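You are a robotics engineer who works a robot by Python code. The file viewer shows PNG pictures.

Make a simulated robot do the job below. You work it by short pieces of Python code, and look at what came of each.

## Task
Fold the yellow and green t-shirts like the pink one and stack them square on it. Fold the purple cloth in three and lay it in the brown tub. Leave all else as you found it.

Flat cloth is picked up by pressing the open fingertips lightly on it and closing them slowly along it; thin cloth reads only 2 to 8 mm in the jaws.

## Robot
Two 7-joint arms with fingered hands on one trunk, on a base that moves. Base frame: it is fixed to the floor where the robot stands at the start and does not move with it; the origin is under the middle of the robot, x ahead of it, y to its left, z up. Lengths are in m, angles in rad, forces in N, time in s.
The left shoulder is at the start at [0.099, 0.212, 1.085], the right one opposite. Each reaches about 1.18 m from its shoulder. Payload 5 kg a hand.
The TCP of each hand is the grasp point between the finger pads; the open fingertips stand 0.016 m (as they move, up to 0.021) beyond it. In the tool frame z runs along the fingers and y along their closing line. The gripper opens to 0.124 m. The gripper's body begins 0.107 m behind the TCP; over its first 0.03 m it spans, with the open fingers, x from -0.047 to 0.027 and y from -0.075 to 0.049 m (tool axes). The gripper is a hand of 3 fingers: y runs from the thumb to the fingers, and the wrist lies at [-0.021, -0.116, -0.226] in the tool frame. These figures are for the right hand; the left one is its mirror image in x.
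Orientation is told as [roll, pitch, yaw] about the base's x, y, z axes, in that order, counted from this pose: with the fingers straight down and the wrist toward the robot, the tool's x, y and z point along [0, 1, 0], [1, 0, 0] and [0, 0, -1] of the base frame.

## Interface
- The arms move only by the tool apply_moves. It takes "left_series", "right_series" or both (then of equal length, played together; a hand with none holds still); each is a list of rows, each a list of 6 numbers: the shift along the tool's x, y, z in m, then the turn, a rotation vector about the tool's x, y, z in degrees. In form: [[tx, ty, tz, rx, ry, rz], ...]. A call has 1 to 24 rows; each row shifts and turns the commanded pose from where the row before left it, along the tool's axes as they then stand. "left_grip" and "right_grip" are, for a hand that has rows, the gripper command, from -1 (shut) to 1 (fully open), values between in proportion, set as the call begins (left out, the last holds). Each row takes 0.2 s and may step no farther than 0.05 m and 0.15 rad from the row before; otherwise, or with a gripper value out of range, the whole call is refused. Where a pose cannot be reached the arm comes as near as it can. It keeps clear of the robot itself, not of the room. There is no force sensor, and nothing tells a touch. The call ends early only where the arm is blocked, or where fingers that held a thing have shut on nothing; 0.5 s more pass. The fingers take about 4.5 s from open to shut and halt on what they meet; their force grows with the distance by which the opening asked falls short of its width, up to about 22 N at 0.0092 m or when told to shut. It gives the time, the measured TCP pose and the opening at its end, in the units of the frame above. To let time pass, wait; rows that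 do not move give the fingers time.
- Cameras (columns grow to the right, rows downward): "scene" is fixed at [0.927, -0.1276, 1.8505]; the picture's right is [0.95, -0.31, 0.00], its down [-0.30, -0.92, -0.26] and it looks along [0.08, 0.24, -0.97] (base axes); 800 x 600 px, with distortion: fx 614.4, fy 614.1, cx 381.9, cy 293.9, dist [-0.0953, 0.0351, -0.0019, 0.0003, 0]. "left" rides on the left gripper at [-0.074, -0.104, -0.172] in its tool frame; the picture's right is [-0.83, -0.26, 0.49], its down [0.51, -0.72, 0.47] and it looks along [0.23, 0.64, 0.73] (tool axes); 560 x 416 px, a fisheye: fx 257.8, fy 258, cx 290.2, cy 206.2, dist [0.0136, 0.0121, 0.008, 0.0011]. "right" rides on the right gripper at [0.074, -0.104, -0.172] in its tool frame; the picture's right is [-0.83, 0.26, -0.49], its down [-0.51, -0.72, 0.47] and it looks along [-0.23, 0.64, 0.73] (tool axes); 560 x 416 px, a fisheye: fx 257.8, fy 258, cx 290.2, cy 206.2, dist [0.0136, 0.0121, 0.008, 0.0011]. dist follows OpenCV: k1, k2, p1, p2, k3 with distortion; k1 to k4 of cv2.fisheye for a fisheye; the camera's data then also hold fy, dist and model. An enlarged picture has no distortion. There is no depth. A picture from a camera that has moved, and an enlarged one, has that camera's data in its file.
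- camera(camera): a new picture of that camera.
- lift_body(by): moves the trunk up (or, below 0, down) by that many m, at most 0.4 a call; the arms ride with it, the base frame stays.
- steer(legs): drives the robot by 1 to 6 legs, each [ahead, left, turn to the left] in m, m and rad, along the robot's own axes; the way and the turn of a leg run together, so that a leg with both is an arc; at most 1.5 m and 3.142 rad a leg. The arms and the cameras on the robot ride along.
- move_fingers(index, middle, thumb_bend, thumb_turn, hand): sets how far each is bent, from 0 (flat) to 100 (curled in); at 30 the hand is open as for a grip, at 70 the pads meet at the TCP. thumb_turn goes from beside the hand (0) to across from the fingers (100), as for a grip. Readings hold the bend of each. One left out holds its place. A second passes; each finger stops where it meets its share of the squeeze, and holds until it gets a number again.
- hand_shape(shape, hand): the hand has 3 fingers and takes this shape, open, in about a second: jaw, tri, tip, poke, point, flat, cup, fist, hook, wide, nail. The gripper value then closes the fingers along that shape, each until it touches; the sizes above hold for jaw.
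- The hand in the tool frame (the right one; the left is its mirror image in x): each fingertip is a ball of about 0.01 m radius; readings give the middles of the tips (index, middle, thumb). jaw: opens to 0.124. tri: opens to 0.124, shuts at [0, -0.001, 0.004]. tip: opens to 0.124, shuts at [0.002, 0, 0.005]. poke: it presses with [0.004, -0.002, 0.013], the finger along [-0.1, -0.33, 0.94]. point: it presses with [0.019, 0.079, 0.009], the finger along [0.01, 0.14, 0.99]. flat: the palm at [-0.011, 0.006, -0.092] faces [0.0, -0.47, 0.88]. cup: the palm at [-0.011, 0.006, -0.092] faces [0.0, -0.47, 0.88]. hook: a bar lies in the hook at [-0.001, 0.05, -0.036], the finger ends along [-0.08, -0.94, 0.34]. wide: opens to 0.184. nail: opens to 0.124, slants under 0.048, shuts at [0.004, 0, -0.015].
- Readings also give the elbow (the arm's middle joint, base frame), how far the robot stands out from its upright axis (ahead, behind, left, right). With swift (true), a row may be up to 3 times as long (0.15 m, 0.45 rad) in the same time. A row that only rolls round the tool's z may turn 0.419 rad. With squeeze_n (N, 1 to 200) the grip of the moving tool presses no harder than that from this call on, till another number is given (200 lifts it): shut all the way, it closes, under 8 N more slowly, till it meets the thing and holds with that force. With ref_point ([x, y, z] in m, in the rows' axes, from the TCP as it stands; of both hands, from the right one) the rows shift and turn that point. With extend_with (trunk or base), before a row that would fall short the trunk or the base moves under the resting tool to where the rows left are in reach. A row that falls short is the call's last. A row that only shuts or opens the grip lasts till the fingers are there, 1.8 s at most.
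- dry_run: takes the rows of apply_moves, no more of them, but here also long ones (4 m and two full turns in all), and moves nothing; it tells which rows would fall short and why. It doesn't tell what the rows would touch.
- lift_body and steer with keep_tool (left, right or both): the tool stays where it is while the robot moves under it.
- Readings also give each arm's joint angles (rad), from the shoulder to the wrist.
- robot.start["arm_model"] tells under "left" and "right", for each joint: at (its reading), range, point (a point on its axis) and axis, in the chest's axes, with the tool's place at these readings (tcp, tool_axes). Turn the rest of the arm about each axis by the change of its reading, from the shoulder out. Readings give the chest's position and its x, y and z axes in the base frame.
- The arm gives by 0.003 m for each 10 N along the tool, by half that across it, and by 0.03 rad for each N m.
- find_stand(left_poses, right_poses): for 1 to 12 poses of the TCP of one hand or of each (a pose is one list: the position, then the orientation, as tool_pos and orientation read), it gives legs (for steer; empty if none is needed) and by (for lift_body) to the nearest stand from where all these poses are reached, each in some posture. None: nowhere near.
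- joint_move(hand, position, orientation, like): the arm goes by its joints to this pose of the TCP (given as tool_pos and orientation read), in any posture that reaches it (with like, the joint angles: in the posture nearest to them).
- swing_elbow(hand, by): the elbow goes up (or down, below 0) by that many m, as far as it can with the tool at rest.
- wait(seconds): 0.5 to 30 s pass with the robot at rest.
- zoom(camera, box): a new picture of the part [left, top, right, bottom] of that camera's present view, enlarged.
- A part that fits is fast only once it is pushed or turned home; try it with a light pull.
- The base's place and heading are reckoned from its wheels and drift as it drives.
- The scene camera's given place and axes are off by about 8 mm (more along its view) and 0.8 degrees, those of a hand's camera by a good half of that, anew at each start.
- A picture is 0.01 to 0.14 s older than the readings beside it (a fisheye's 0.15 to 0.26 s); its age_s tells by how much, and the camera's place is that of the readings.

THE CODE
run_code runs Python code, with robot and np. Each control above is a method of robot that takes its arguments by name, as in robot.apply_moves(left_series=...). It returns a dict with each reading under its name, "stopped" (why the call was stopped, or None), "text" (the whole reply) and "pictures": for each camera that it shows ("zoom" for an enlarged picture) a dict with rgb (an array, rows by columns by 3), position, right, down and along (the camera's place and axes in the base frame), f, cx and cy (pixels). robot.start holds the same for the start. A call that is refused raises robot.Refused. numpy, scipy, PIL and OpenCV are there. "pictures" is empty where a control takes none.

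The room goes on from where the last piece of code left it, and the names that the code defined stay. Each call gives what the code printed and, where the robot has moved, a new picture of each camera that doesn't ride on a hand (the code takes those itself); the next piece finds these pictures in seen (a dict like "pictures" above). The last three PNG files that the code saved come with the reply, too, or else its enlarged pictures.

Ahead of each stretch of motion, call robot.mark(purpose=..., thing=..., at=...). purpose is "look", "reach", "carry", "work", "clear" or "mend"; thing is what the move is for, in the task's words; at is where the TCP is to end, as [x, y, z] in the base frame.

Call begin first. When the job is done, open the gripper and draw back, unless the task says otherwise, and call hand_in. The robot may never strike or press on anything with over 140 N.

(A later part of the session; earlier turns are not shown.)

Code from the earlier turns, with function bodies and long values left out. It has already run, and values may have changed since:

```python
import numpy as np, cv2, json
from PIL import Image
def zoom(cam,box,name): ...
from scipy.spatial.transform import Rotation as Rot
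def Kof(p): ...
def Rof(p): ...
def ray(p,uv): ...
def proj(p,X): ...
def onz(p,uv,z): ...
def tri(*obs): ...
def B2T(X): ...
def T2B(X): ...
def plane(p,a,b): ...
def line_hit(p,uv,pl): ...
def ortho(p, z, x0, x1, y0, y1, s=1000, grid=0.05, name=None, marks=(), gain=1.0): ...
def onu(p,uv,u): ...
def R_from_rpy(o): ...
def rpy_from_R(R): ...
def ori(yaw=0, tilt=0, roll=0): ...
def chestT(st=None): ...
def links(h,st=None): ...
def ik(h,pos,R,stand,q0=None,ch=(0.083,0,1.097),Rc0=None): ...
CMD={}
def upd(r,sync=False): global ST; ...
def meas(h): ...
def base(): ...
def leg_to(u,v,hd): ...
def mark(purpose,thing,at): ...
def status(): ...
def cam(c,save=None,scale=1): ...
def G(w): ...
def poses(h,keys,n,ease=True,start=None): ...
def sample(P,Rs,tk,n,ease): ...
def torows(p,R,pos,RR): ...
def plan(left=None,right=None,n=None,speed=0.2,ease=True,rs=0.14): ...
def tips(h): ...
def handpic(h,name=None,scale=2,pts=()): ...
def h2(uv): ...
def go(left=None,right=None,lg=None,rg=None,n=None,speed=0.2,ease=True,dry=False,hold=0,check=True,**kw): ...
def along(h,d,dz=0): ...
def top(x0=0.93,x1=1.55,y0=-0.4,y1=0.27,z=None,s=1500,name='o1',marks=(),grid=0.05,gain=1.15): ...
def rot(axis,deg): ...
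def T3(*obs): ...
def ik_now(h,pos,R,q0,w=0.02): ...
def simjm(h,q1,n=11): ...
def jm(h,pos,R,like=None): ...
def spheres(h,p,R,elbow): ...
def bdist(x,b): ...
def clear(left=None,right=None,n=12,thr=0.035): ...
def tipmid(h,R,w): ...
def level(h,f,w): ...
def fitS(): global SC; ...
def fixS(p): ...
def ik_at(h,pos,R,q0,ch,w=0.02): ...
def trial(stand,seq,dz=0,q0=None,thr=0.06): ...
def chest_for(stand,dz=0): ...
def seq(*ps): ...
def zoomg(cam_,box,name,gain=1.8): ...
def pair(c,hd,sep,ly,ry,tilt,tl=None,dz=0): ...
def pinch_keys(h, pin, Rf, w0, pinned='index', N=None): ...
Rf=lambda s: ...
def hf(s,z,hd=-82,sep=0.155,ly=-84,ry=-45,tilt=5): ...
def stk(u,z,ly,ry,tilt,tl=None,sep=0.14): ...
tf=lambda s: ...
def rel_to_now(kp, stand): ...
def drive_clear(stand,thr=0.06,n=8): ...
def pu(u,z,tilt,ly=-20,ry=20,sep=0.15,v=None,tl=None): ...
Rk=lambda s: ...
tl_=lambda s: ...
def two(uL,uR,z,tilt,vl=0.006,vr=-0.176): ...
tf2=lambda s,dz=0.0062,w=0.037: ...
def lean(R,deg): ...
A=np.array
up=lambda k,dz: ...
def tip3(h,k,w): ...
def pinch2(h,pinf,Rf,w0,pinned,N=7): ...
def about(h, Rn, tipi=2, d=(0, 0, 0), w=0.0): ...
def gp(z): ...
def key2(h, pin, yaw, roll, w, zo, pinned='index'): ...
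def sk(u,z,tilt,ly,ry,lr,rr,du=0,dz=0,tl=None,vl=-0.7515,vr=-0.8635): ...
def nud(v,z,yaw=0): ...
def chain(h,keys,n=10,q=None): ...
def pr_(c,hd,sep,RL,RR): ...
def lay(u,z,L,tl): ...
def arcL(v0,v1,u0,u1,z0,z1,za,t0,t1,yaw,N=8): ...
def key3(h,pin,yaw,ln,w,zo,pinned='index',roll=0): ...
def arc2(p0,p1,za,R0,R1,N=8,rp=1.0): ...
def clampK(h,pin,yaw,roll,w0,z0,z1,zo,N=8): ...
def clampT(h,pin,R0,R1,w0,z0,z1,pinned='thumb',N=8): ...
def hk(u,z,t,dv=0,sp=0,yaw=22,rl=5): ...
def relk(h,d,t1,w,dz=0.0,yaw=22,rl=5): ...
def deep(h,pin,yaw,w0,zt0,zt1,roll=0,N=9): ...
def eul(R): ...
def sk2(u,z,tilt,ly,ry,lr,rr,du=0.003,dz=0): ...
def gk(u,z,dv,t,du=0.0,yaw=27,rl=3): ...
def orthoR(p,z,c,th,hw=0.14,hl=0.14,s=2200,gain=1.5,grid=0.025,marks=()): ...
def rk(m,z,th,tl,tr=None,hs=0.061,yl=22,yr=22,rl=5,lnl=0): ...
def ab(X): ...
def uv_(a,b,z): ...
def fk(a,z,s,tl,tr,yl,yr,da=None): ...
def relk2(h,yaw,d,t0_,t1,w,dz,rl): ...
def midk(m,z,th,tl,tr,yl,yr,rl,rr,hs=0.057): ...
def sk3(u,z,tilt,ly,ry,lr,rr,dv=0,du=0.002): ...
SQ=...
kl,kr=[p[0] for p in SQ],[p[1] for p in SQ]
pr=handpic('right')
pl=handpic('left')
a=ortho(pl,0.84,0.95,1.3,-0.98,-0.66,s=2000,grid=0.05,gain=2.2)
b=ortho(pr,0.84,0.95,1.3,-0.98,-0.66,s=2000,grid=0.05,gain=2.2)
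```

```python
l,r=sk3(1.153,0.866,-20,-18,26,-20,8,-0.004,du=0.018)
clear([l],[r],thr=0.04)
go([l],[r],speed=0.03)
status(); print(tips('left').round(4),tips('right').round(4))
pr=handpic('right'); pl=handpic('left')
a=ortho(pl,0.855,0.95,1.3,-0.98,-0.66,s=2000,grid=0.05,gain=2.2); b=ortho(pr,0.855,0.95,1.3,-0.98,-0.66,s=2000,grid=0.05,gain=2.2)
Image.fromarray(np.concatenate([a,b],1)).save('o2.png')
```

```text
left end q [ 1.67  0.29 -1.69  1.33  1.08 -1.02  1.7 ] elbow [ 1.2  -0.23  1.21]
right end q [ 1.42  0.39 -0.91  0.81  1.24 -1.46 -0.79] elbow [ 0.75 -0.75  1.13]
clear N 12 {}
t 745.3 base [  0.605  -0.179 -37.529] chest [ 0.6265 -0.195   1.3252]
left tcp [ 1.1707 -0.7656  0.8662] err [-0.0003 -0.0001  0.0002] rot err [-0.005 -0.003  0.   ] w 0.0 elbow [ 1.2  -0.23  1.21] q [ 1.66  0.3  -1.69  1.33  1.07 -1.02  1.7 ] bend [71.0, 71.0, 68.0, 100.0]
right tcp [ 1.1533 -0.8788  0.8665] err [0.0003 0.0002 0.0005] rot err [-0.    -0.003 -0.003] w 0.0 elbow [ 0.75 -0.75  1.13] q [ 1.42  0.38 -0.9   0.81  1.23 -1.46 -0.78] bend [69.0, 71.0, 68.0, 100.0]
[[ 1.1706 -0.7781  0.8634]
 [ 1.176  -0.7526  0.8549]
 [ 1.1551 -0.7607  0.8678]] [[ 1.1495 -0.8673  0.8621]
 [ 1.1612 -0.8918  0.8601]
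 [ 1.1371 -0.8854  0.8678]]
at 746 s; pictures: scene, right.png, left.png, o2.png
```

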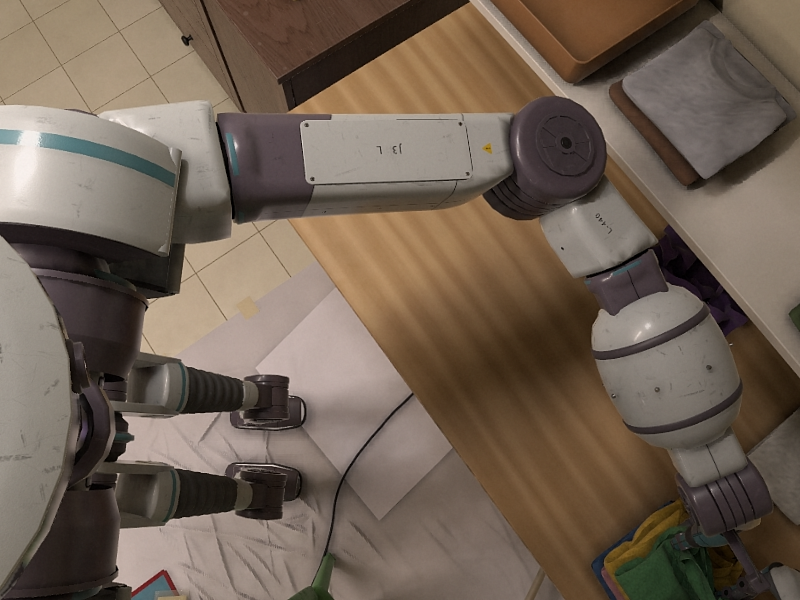

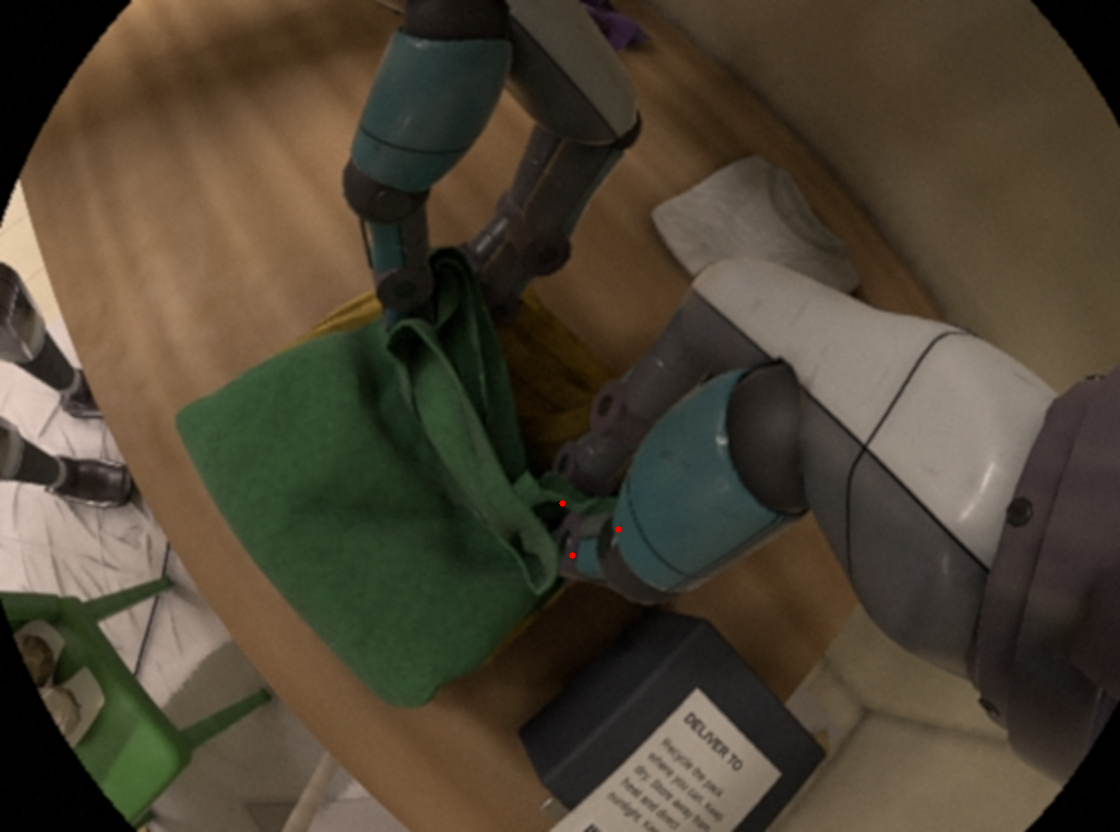

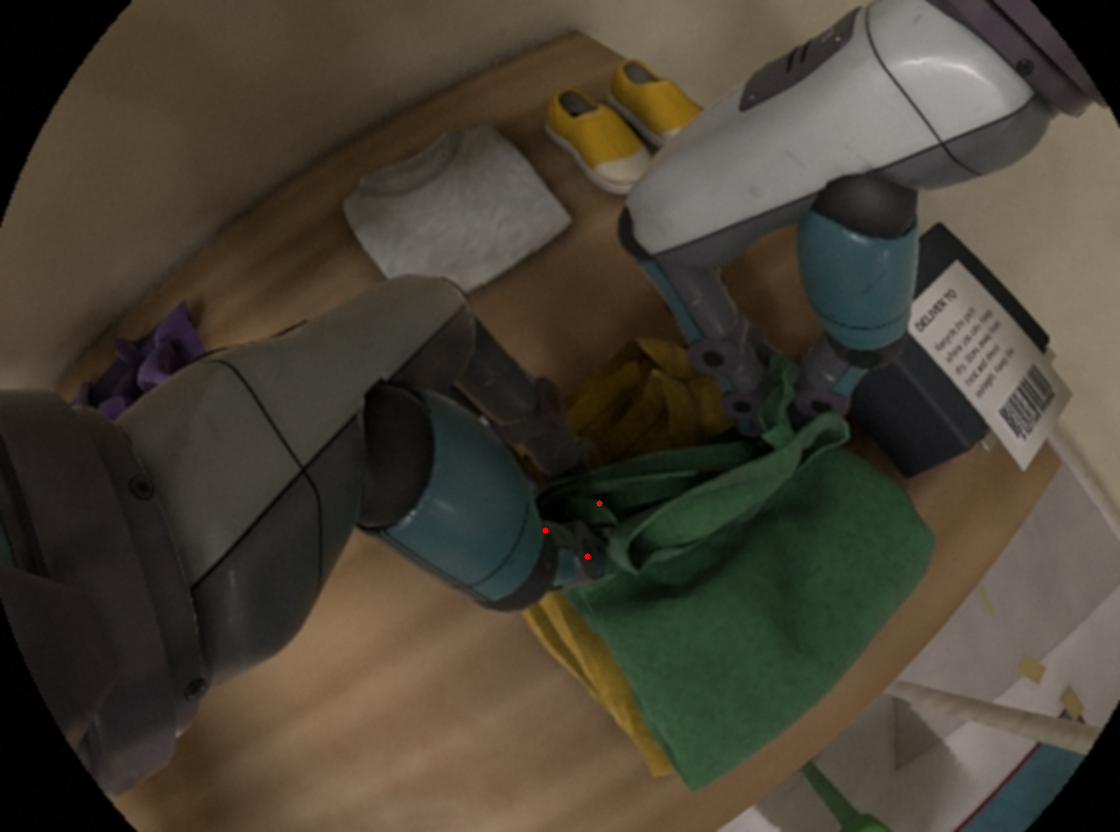

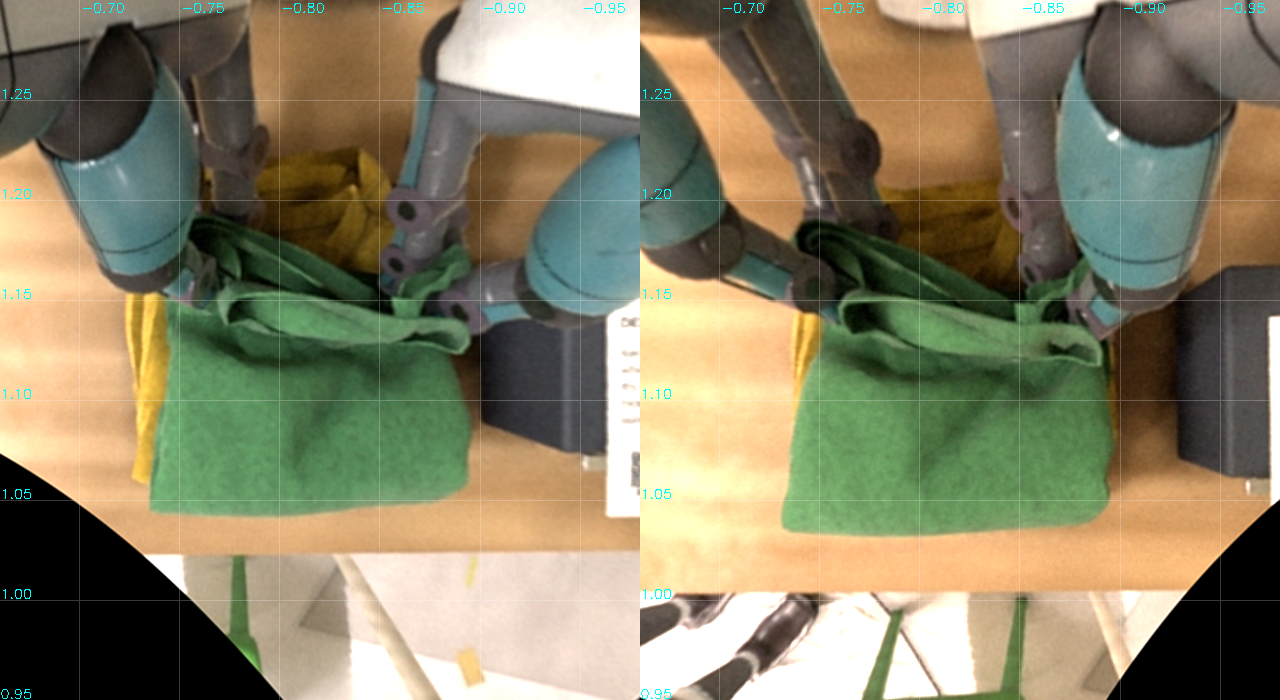

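```python
def relT(h,R1,w,d,N=8):
    p,R0=CMD[h]; t0=tip3(h,(p,R0),0.0)[2]; sl=Rot.from_matrix(R1@R0.T).as_rotvec(); ks=[]
    for s in np.linspace(0,1,N+1)[1:]:
        R=Rot.from_rotvec(sl*s).as_matrix()@R0; ks.append((t0+A(d)*s**2-tip3(h,(np.zeros(3),R),w*s)[2],R))
    return ks
kl=relT('left',ori(-14,-6,-18),0.045,[0.008,0,0.001]); kr=relT('right',ori(20,-7,8),0.045,[0.010,0,0.001])
print(tip3('left',kl[-1],0.045),tip3('right',kr[-1],0.045))
clear(kl,kr,thr=0.04); ok=go(kl,kr,dry=True,n=9)
if ok:
    mark('clear','green t-shirt',kl[-1][0]+A([0.03,0,0.06]))
    go(kl,kr,lg=G(0.045),rg=G(0.045),n=9,ease=False,hold=1)
    pr=handpic('right'); pl=handpic('left')
    a=ortho(pl,0.855,0.95,1.3,-0.98,-0.66,s=2000,grid=0.05,gain=2.2); b=ortho(pr,0.855,0.95,1.3,-0.98,-0.66,s=2000,grid=0.05,gain=2.2)
    Image.fromarray(np.concatenate([a,b],1)).save('o2.png')
```

```text
[[ 1.2294 -0.7877  0.862 ]
 [ 1.2343 -0.7645  0.8542]
 [ 1.1686 -0.7634  0.8672]] [[ 1.2107 -0.8526  0.8593]
 [ 1.2188 -0.876   0.8556]
 [ 1.1532 -0.8832  0.8671]]
left end q [ 1.68  0.28 -1.76  1.38  0.79 -1.08  1.92] elbow [ 1.19 -0.24  1.21]
right end q [ 1.35  0.41 -0.79  0.86  1.31 -1.31 -0.76] elbow [ 0.73 -0.75  1.11]
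clear N 12 {}
N 9 ['every row is in reach']
at 752 s; pictures: scene, right.png, left.png, o2.png
```

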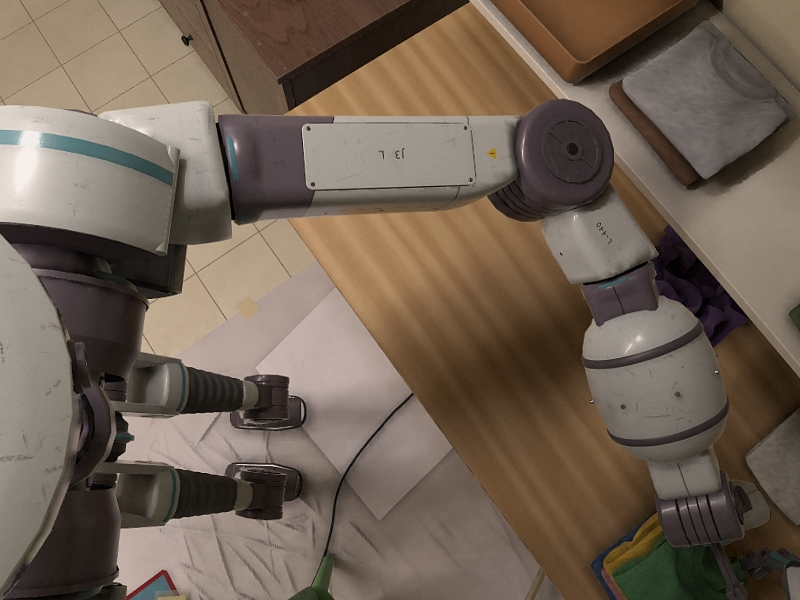

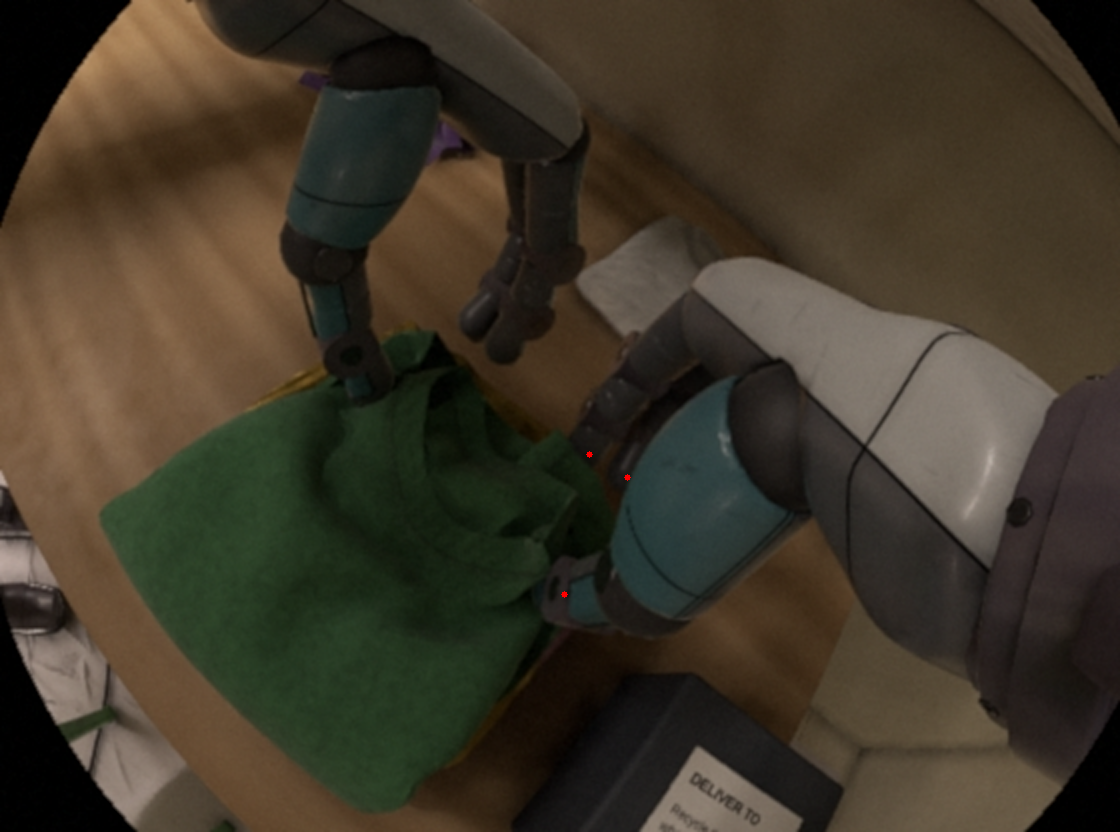

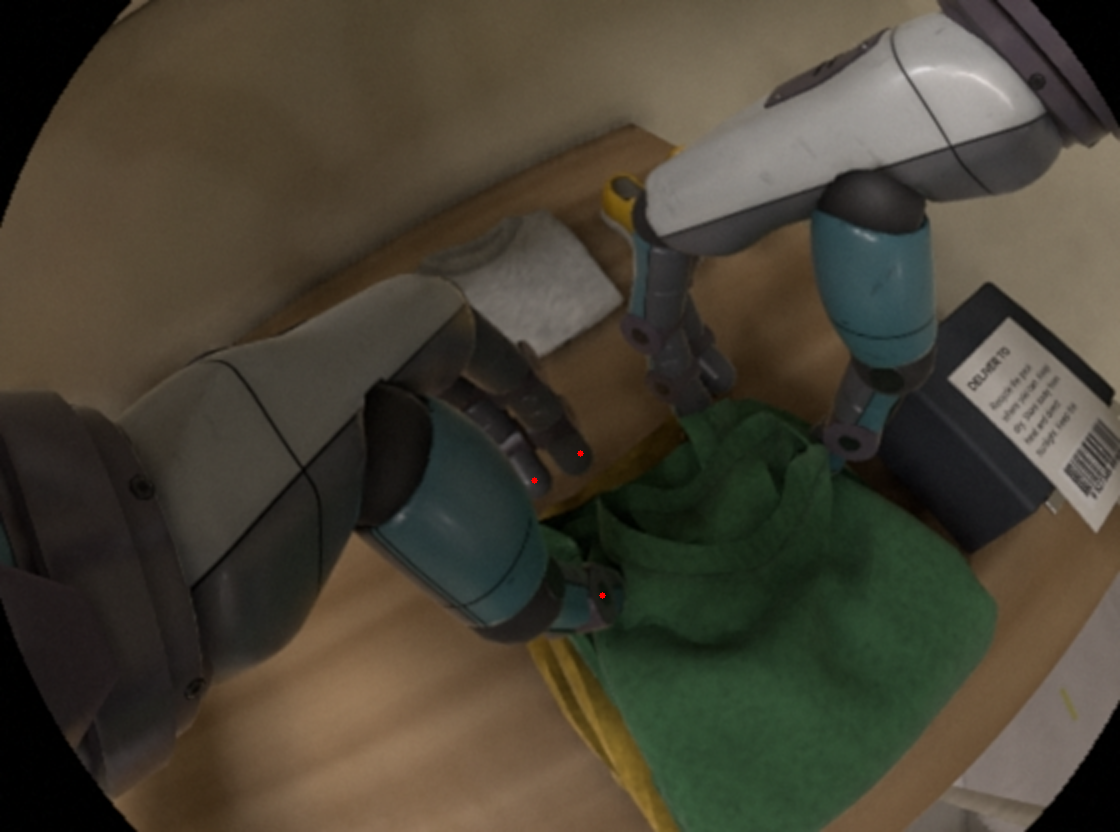

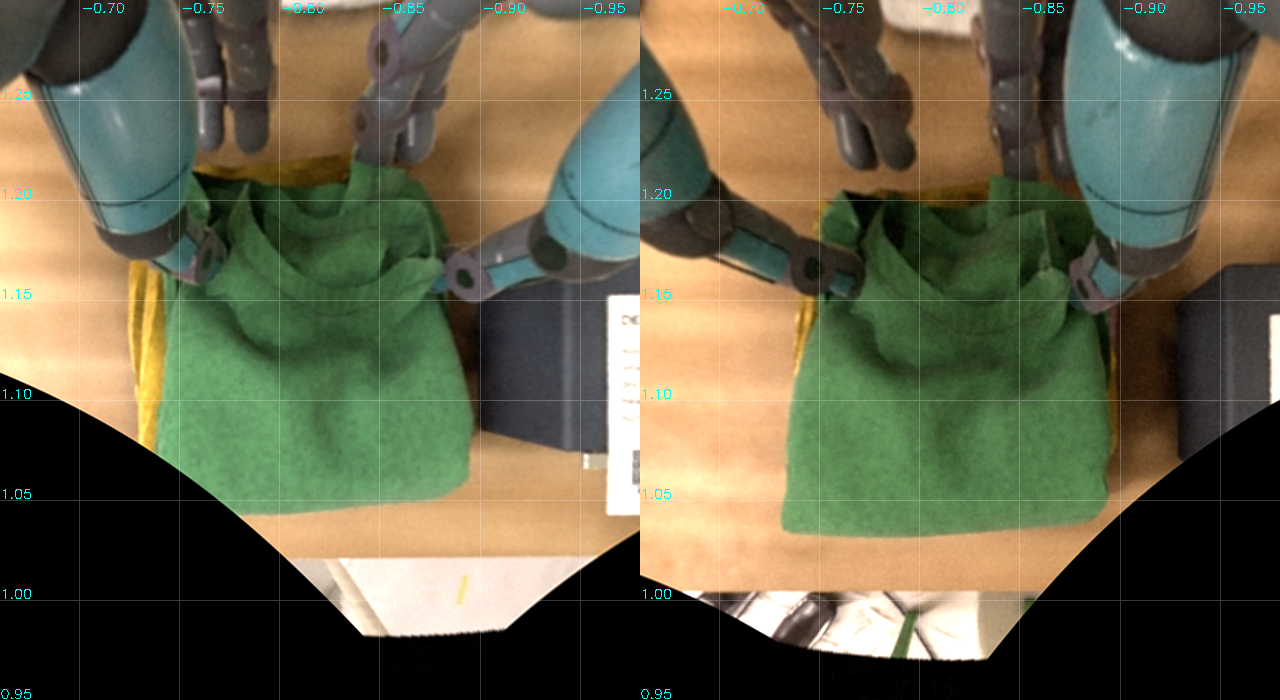

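```python
pL,RL=CMD['left']; pR,RR=CMD['right']
kl=[(pL+A([0.014,0.001,0.002]),RL),(pL+A([0.028,0.003,0.010]),RL),(pL+A([0.030,0.008,0.055]),ori(-16,-2,-18))]
kr=[(pR+A([0.02,0.001,0.002]),RR),(pR+A([0.04,0.001,0.010]),ori(20,-4,8)),(pR+A([0.042,-0.003,0.055]),ori(18,0,8))]
clear(kl,kr,thr=0.04); ok=go(kl,kr,dry=True,n=12)
if ok:
    go(kl,kr,speed=0.04)
    pr=handpic('right'); pl=handpic('left')
    a=ortho(pl,0.855,0.95,1.3,-0.98,-0.66,s=2000,grid=0.05,gain=2.2); b=ortho(pr,0.855,0.95,1.3,-0.98,-0.66,s=2000,grid=0.05,gain=2.2)
    Image.fromarray(np.concatenate([a,b],1)).save('o2.png')
```

```text
left end q [ 1.75  0.33 -1.75  1.44  0.78 -1.09  1.87] elbow [ 1.21 -0.22  1.24]
right end q [ 1.4   0.38 -0.73  0.83  1.35 -1.28 -0.77] elbow [ 0.74 -0.75  1.12]
clear N 12 {}
N 12 ['every row is in reach']
at 755 s; pictures: scene, right.png, left.png, o2.png
```

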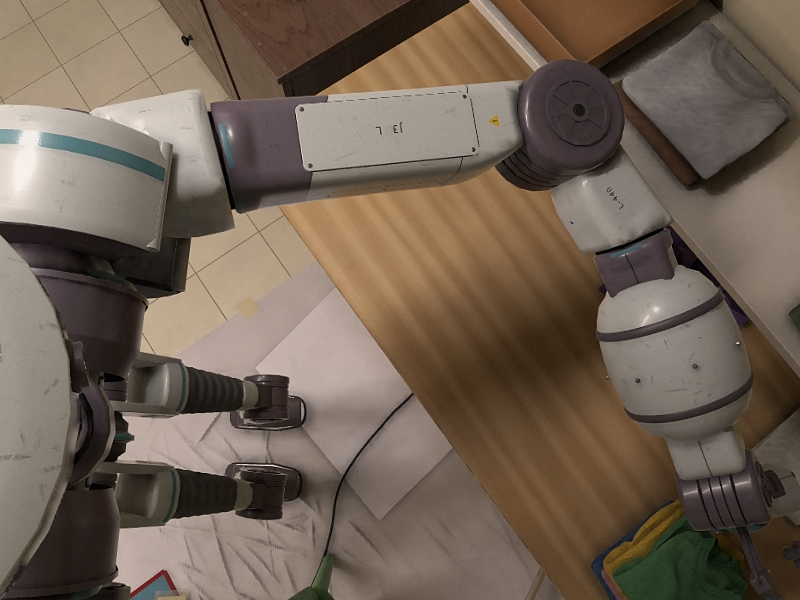

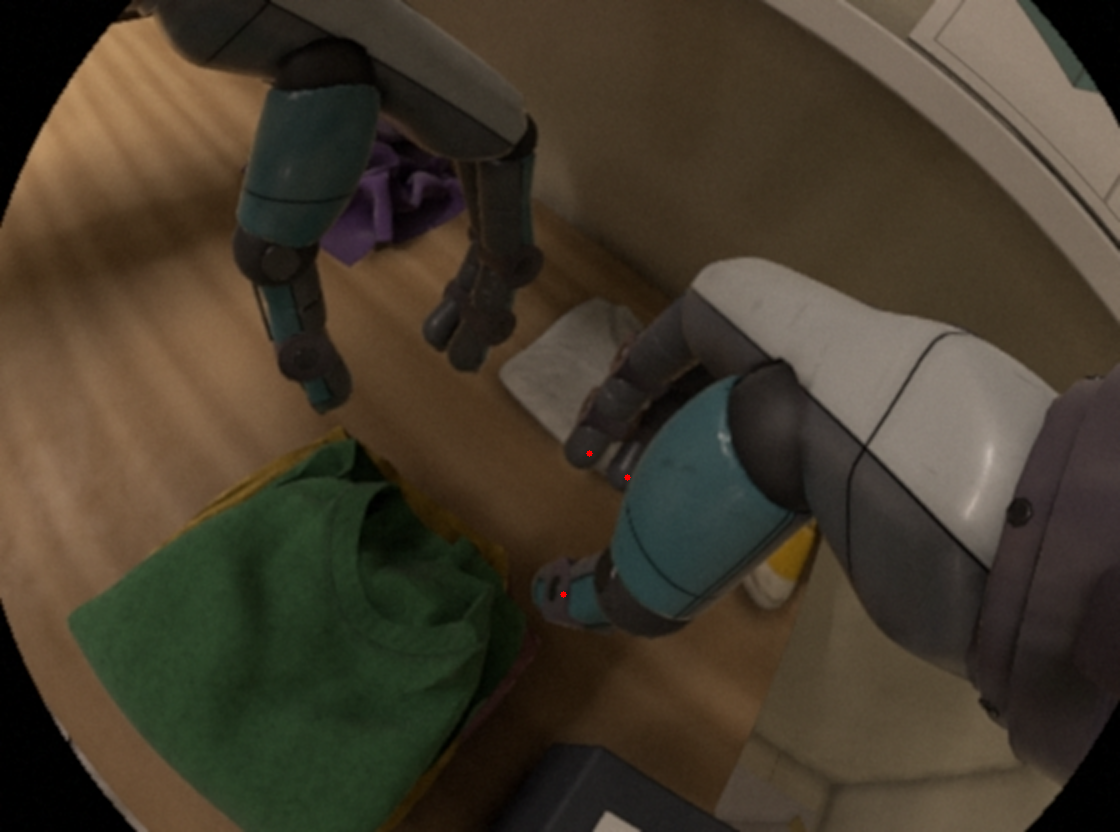

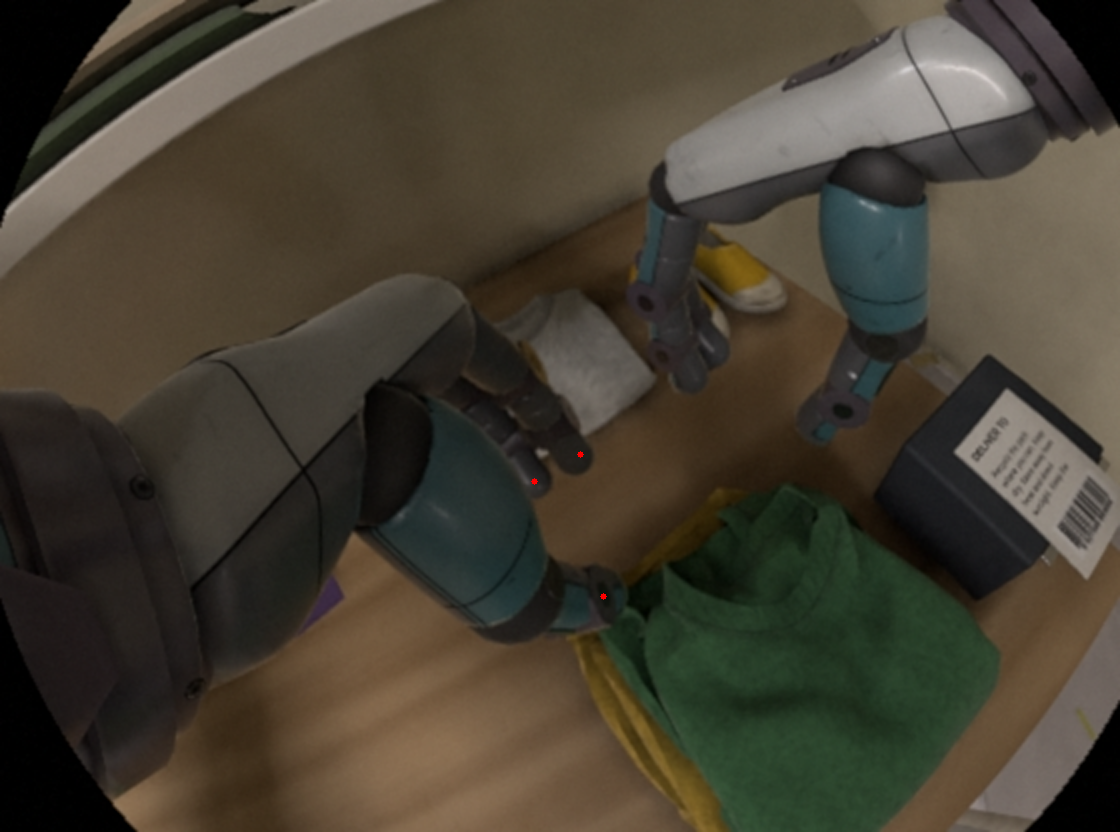

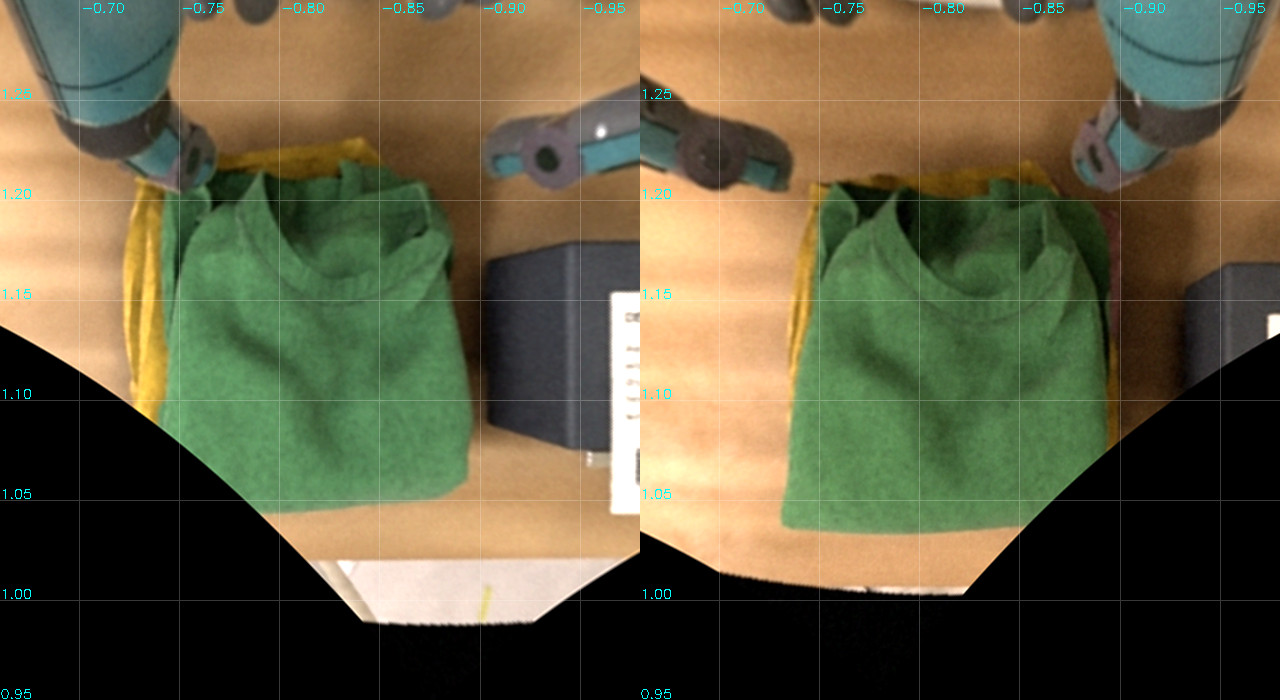

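```python
zr=zoomg('right',[90,200,290,400],'zr',3.0); zl=zoomg('left',[280,225,470,415],'zl',2.6); zs=zoomg('scene',[585,485,765,600],'zs',2.2)
```

```text
at 755 s; pictures: zr.png, zl.png, zs.png
```

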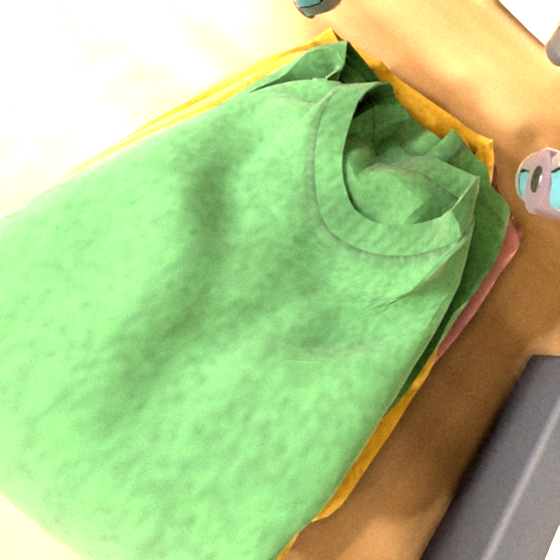

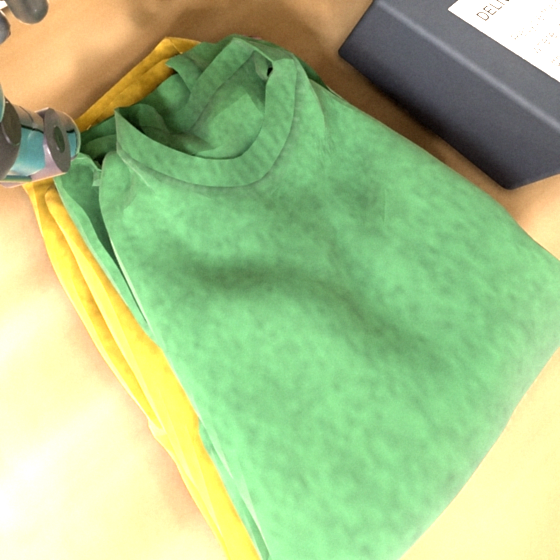

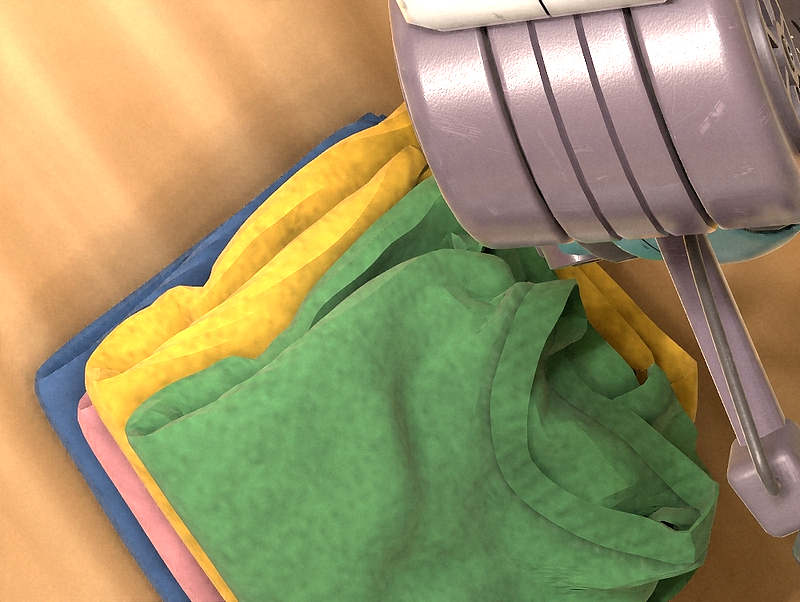

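```python
for n,u1,u2 in [('collar L',(388,83),(115,110)),('collar R',(479,175),(235,37)),('neck',(372,222),(205,160)),('hem flap',(452,130),(166,61)),('yellow far R',(493,140),(166,37)),('yellow far L',(331,30),(25,185))]:
    X,e=T3((zr,u1),(zl,u2)); print(n,X.round(4),e)
print('pink far R',B2T(onz(zr,(521,238),0.81)),B2T(onz(zr,(521,238),0.80)))
for z in (0.80,): 
    print([B2T(onz(fixS(zs),u,z)).round(3).tolist() for u in [(80,410),(38,375)]])
print([B2T(onz(fixS(zs),u,z)).round(3).tolist() for u,z in [((88,380),0.828),((128,430),0.86)]])
```

```text
collar L [ 1.2118 -0.791   0.8493] [0.0032, 0.0032]
collar R [ 1.1998 -0.8634  0.868 ] [0.0031, 0.0031]
neck [ 1.1729 -0.8306  0.767 ] [0.0064, 0.0064]
hem flap [ 1.22   -0.8348  0.8394] [0.0036, 0.0036]
yellow far R [ 1.2446 -0.8562  0.8084] [0.0027, 0.0027]
yellow far L [ 1.2247 -0.7261  0.8081] [0.0012, 0.0012]
pink far R [[ 1.2056 -0.9069  0.81  ]] [[ 1.2088 -0.9085  0.8   ]]
[[[1.05, -0.736, 0.8]], [[1.045, -0.718, 0.8]]]
[[[1.054, -0.721, 0.828]], [[1.048, -0.731, 0.86]]]
at 755 s; pictures: none, as the robot has not moved
```

```python
hl=(A([1.27,-0.36,0.88]),ori(-32,14,0)); hr=(A([1.27,-0.59,0.88]),ori(15,14,0))
kl=[(A([1.21,-0.66,0.945]),ori(-22,4,-12)),(A([1.23,-0.48,0.92]),ori(-30,10,-4)),hl]
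kr=[(A([1.215,-0.81,0.95]),ori(16,4,6)),(A([1.24,-0.68,0.925]),ori(15,10,3)),hr]
for i in range(3): clear(kl[:i+1],kr[:i+1],thr=0.05,n=16)
print(go(kl,kr,dry=True,n=16))
ws=np.linspace(0.032,0,8)
KL=[key2('left',A([1.372,-0.395,0.7915]),-32,0,w,0.788)[0] for w in ws]; KR=[key2('right',A([1.378,-0.555,0.7925]),20,0,w,0.789)[0] for w in ws]
clear(kl+[KL[0],KL[-1]],kr+[KR[0],KR[-1]],thr=0.05,n=24); print(go(kl+[KL[0],KL[-1]],kr+[KR[0],KR[-1]],dry=True,n=24))
```

```text
left end q [ 1.83  0.51 -1.84  1.78  0.67 -1.2   1.89] elbow [ 1.24 -0.14  1.28]
right end q [ 1.28  0.48 -0.73  1.21  1.31 -1.21 -0.52] elbow [ 0.68 -0.76  1.09]
clear N 16 {}
left end q [ 1.85  0.84 -1.98  2.1   0.41 -1.19  1.82] elbow [1.25 0.02 1.29]
right end q [ 1.14  0.45 -0.78  1.49  1.11 -1.05 -0.28] elbow [ 0.67 -0.73  1.03]
clear N 16 {}
left end q [ 1.8   1.08 -2.08  2.17  0.16 -1.09  1.78] elbow [1.22 0.13 1.28]
right end q [ 1.05  0.36 -0.83  1.55  0.89 -0.93 -0.17] elbow [ 0.68 -0.68  0.99]
clear N 16 {}
N 16 ['every row is in reach']
True
left end q [ 1.7   0.97 -2.07  1.82  0.12 -0.85  1.82] elbow [1.23 0.08 1.24]
right end q [ 1.14  0.12 -0.87  1.07  1.04 -0.78 -0.51] elbow [ 0.78 -0.62  1.01]
clear N 24 {('left', 'fore1', 'shelf'): (0.03, 21), ('left', 'fore2', 'shelf'): (0.023, 21), ('left', 'fore2', 'tub'): (0.03, 21), ('left', 'fore1', 'tub'): (0.037, 21), ('left', 'fore3', 'shelf'): (0.037, 21), ('left', 'fore3', 'tub'): (0.04, 21)}
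N 24 ['every row is in reach']
True
at 755 s; pictures: scene
```

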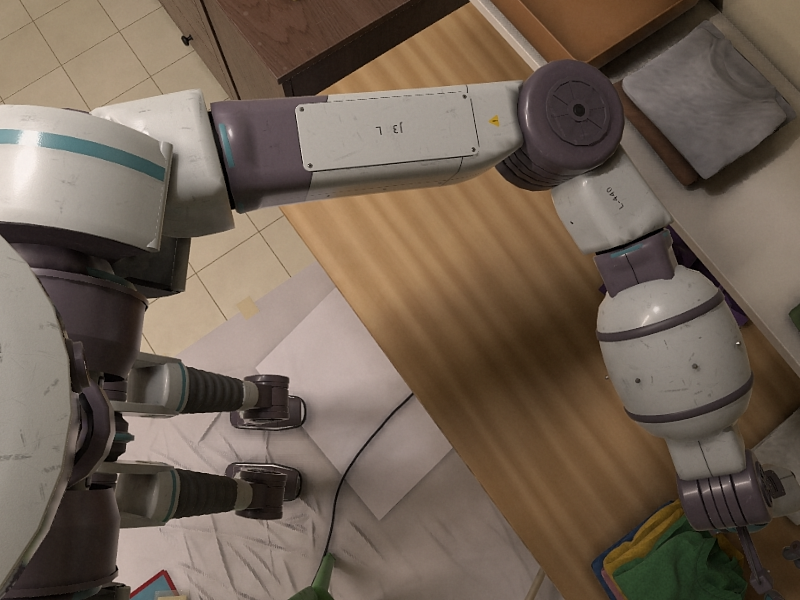

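```python
SP=(0.43,-0.11,-12)
hov=((A([1.24,-0.35,0.95]),ori(-26,10,-6)),(A([1.25,-0.55,0.95]),ori(22,10,4)))
lay=((A([1.0,-0.07,0.80]),ori(-30,19,0)),(A([1.0,-0.37,0.80]),ori(30,19,0)))
far=((A([1.33,-0.07,0.80]),ori(-22,-2,-5)),(A([1.33,-0.37,0.80]),ori(22,-2,5)))
trial(SP,[hov,(KL[0],KR[0]),(KL[-1],KR[-1]),lay,far]);
Hn=rel_to_now(hov,SP); print([(k[0].round(3),eul(k[1])) for k in Hn])
clear([Hn[0]],[Hn[1]],thr=0.05); print(go([Hn[0]],[Hn[1]],dry=True))
```

```text
stand (0.43, -0.11, -12) 0
0  | l e0.000 q2 0.42 q4 1.55 q6 -0.76 elb [0.99 0.15 1.3 ] {'shelf': (0.058, 'knuckle')} | r e0.000 q2 0.62 q4 1.29 q6 -1.04 elb [ 0.69 -0.65  1.07] {'shelf': (0.051, 'knuckle')} (0.148, 'knuckle', 'knuckle')
1  | l e0.001 q2 0.12 q4 0.79 q6 -0.50 elb [0.97 0.01 1.19] {} | r e0.002 q2 0.26 q4 0.38 q6 -0.81 elb [ 0.83 -0.51  1.12] {} (0.125, 'knuckle', 'knuckle')
2  | l e0.000 q2 0.15 q4 0.82 q6 -0.42 elb [0.97 0.03 1.16] {} | r e0.000 q2 0.26 q4 0.41 q6 -0.73 elb [ 0.81 -0.52  1.1 ] {} (0.123, 'knuckle', 'knuckle')
3  | l e0.001 q2 1.08 q4 2.20 q6 -0.88 elb [0.79 0.44 1.15] {} | r e0.001 q2 0.47 q4 1.98 q6 -0.93 elb [ 0.42 -0.54  0.89] {'chair': (0.008, 'elbow')} (0.245, 'knuckle', 'knuckle')
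4  | l e0.001 q2 0.69 q4 1.26 q6 -0.74 elb [0.92 0.29 1.14] {'shelf': (0.054, 'wrist')} | r e0.001 q2 0.09 q4 0.81 q6 -1.09 elb [ 0.8  -0.44  1.04] {'shelf': (0.054, 'wrist')} (0.22, 'cam', 'cam')
[(array([ 1.232, -0.744,  0.95 ]), (np.float64(-51.5), np.float64(10.0), np.float64(-6.0))), (array([ 1.155, -0.929,  0.95 ]), (np.float64(-3.5), np.float64(10.0), np.float64(4.0)))]
left end q [ 1.87  0.42 -1.9   1.55  0.72 -0.77  1.4 ] elbow [ 1.23 -0.18  1.3 ]
right end q [ 1.18  0.64 -0.64  1.29  1.21 -1.02 -0.33] elbow [ 0.6  -0.78  1.08]
clear N 12 {('right', 'fore2', 'pole'): (0.044, 11)}
N 6 ['every row is in reach']
True
at 755 s; pictures: scene
```

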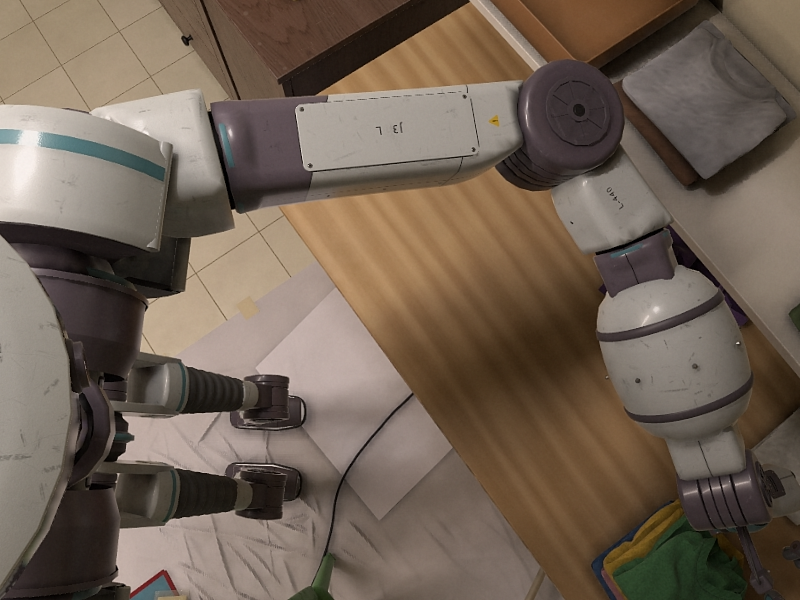

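```python
kl=[(A([1.19,-0.735,0.95]),ori(-36,6,-10))]; kr=[(A([1.16,-0.872,0.95]),ori(6,6,5))]
clear(kl,kr,thr=0.05)
mark('clear','green t-shirt',kl[0][0])
go(kl,kr,lg=G(0.034),rg=G(0.034),speed=0.12)
res=drive_clear(SP)
pr=handpic('right'); pl=handpic('left')
a=ortho(pl,0.85,0.95,1.3,-0.98,-0.66,s=2000,grid=0.05,gain=2.2); b=ortho(pr,0.85,0.95,1.3,-0.98,-0.66,s=2000,grid=0.05,gain=2.2)
Image.fromarray(np.concatenate([a,b],1)).save('o2.png')
```

```text
left end q [ 1.84  0.39 -1.85  1.64  0.7  -1.03  1.68] elbow [ 1.22 -0.2   1.28]
right end q [ 1.2   0.61 -0.68  1.32  1.27 -1.13 -0.4 ] elbow [ 0.62 -0.78  1.08]
clear N 12 {}
drive [-0.189 -0.011  0.446] {}
at 757 s; pictures: scene, right.png, left.png, o2.png
```

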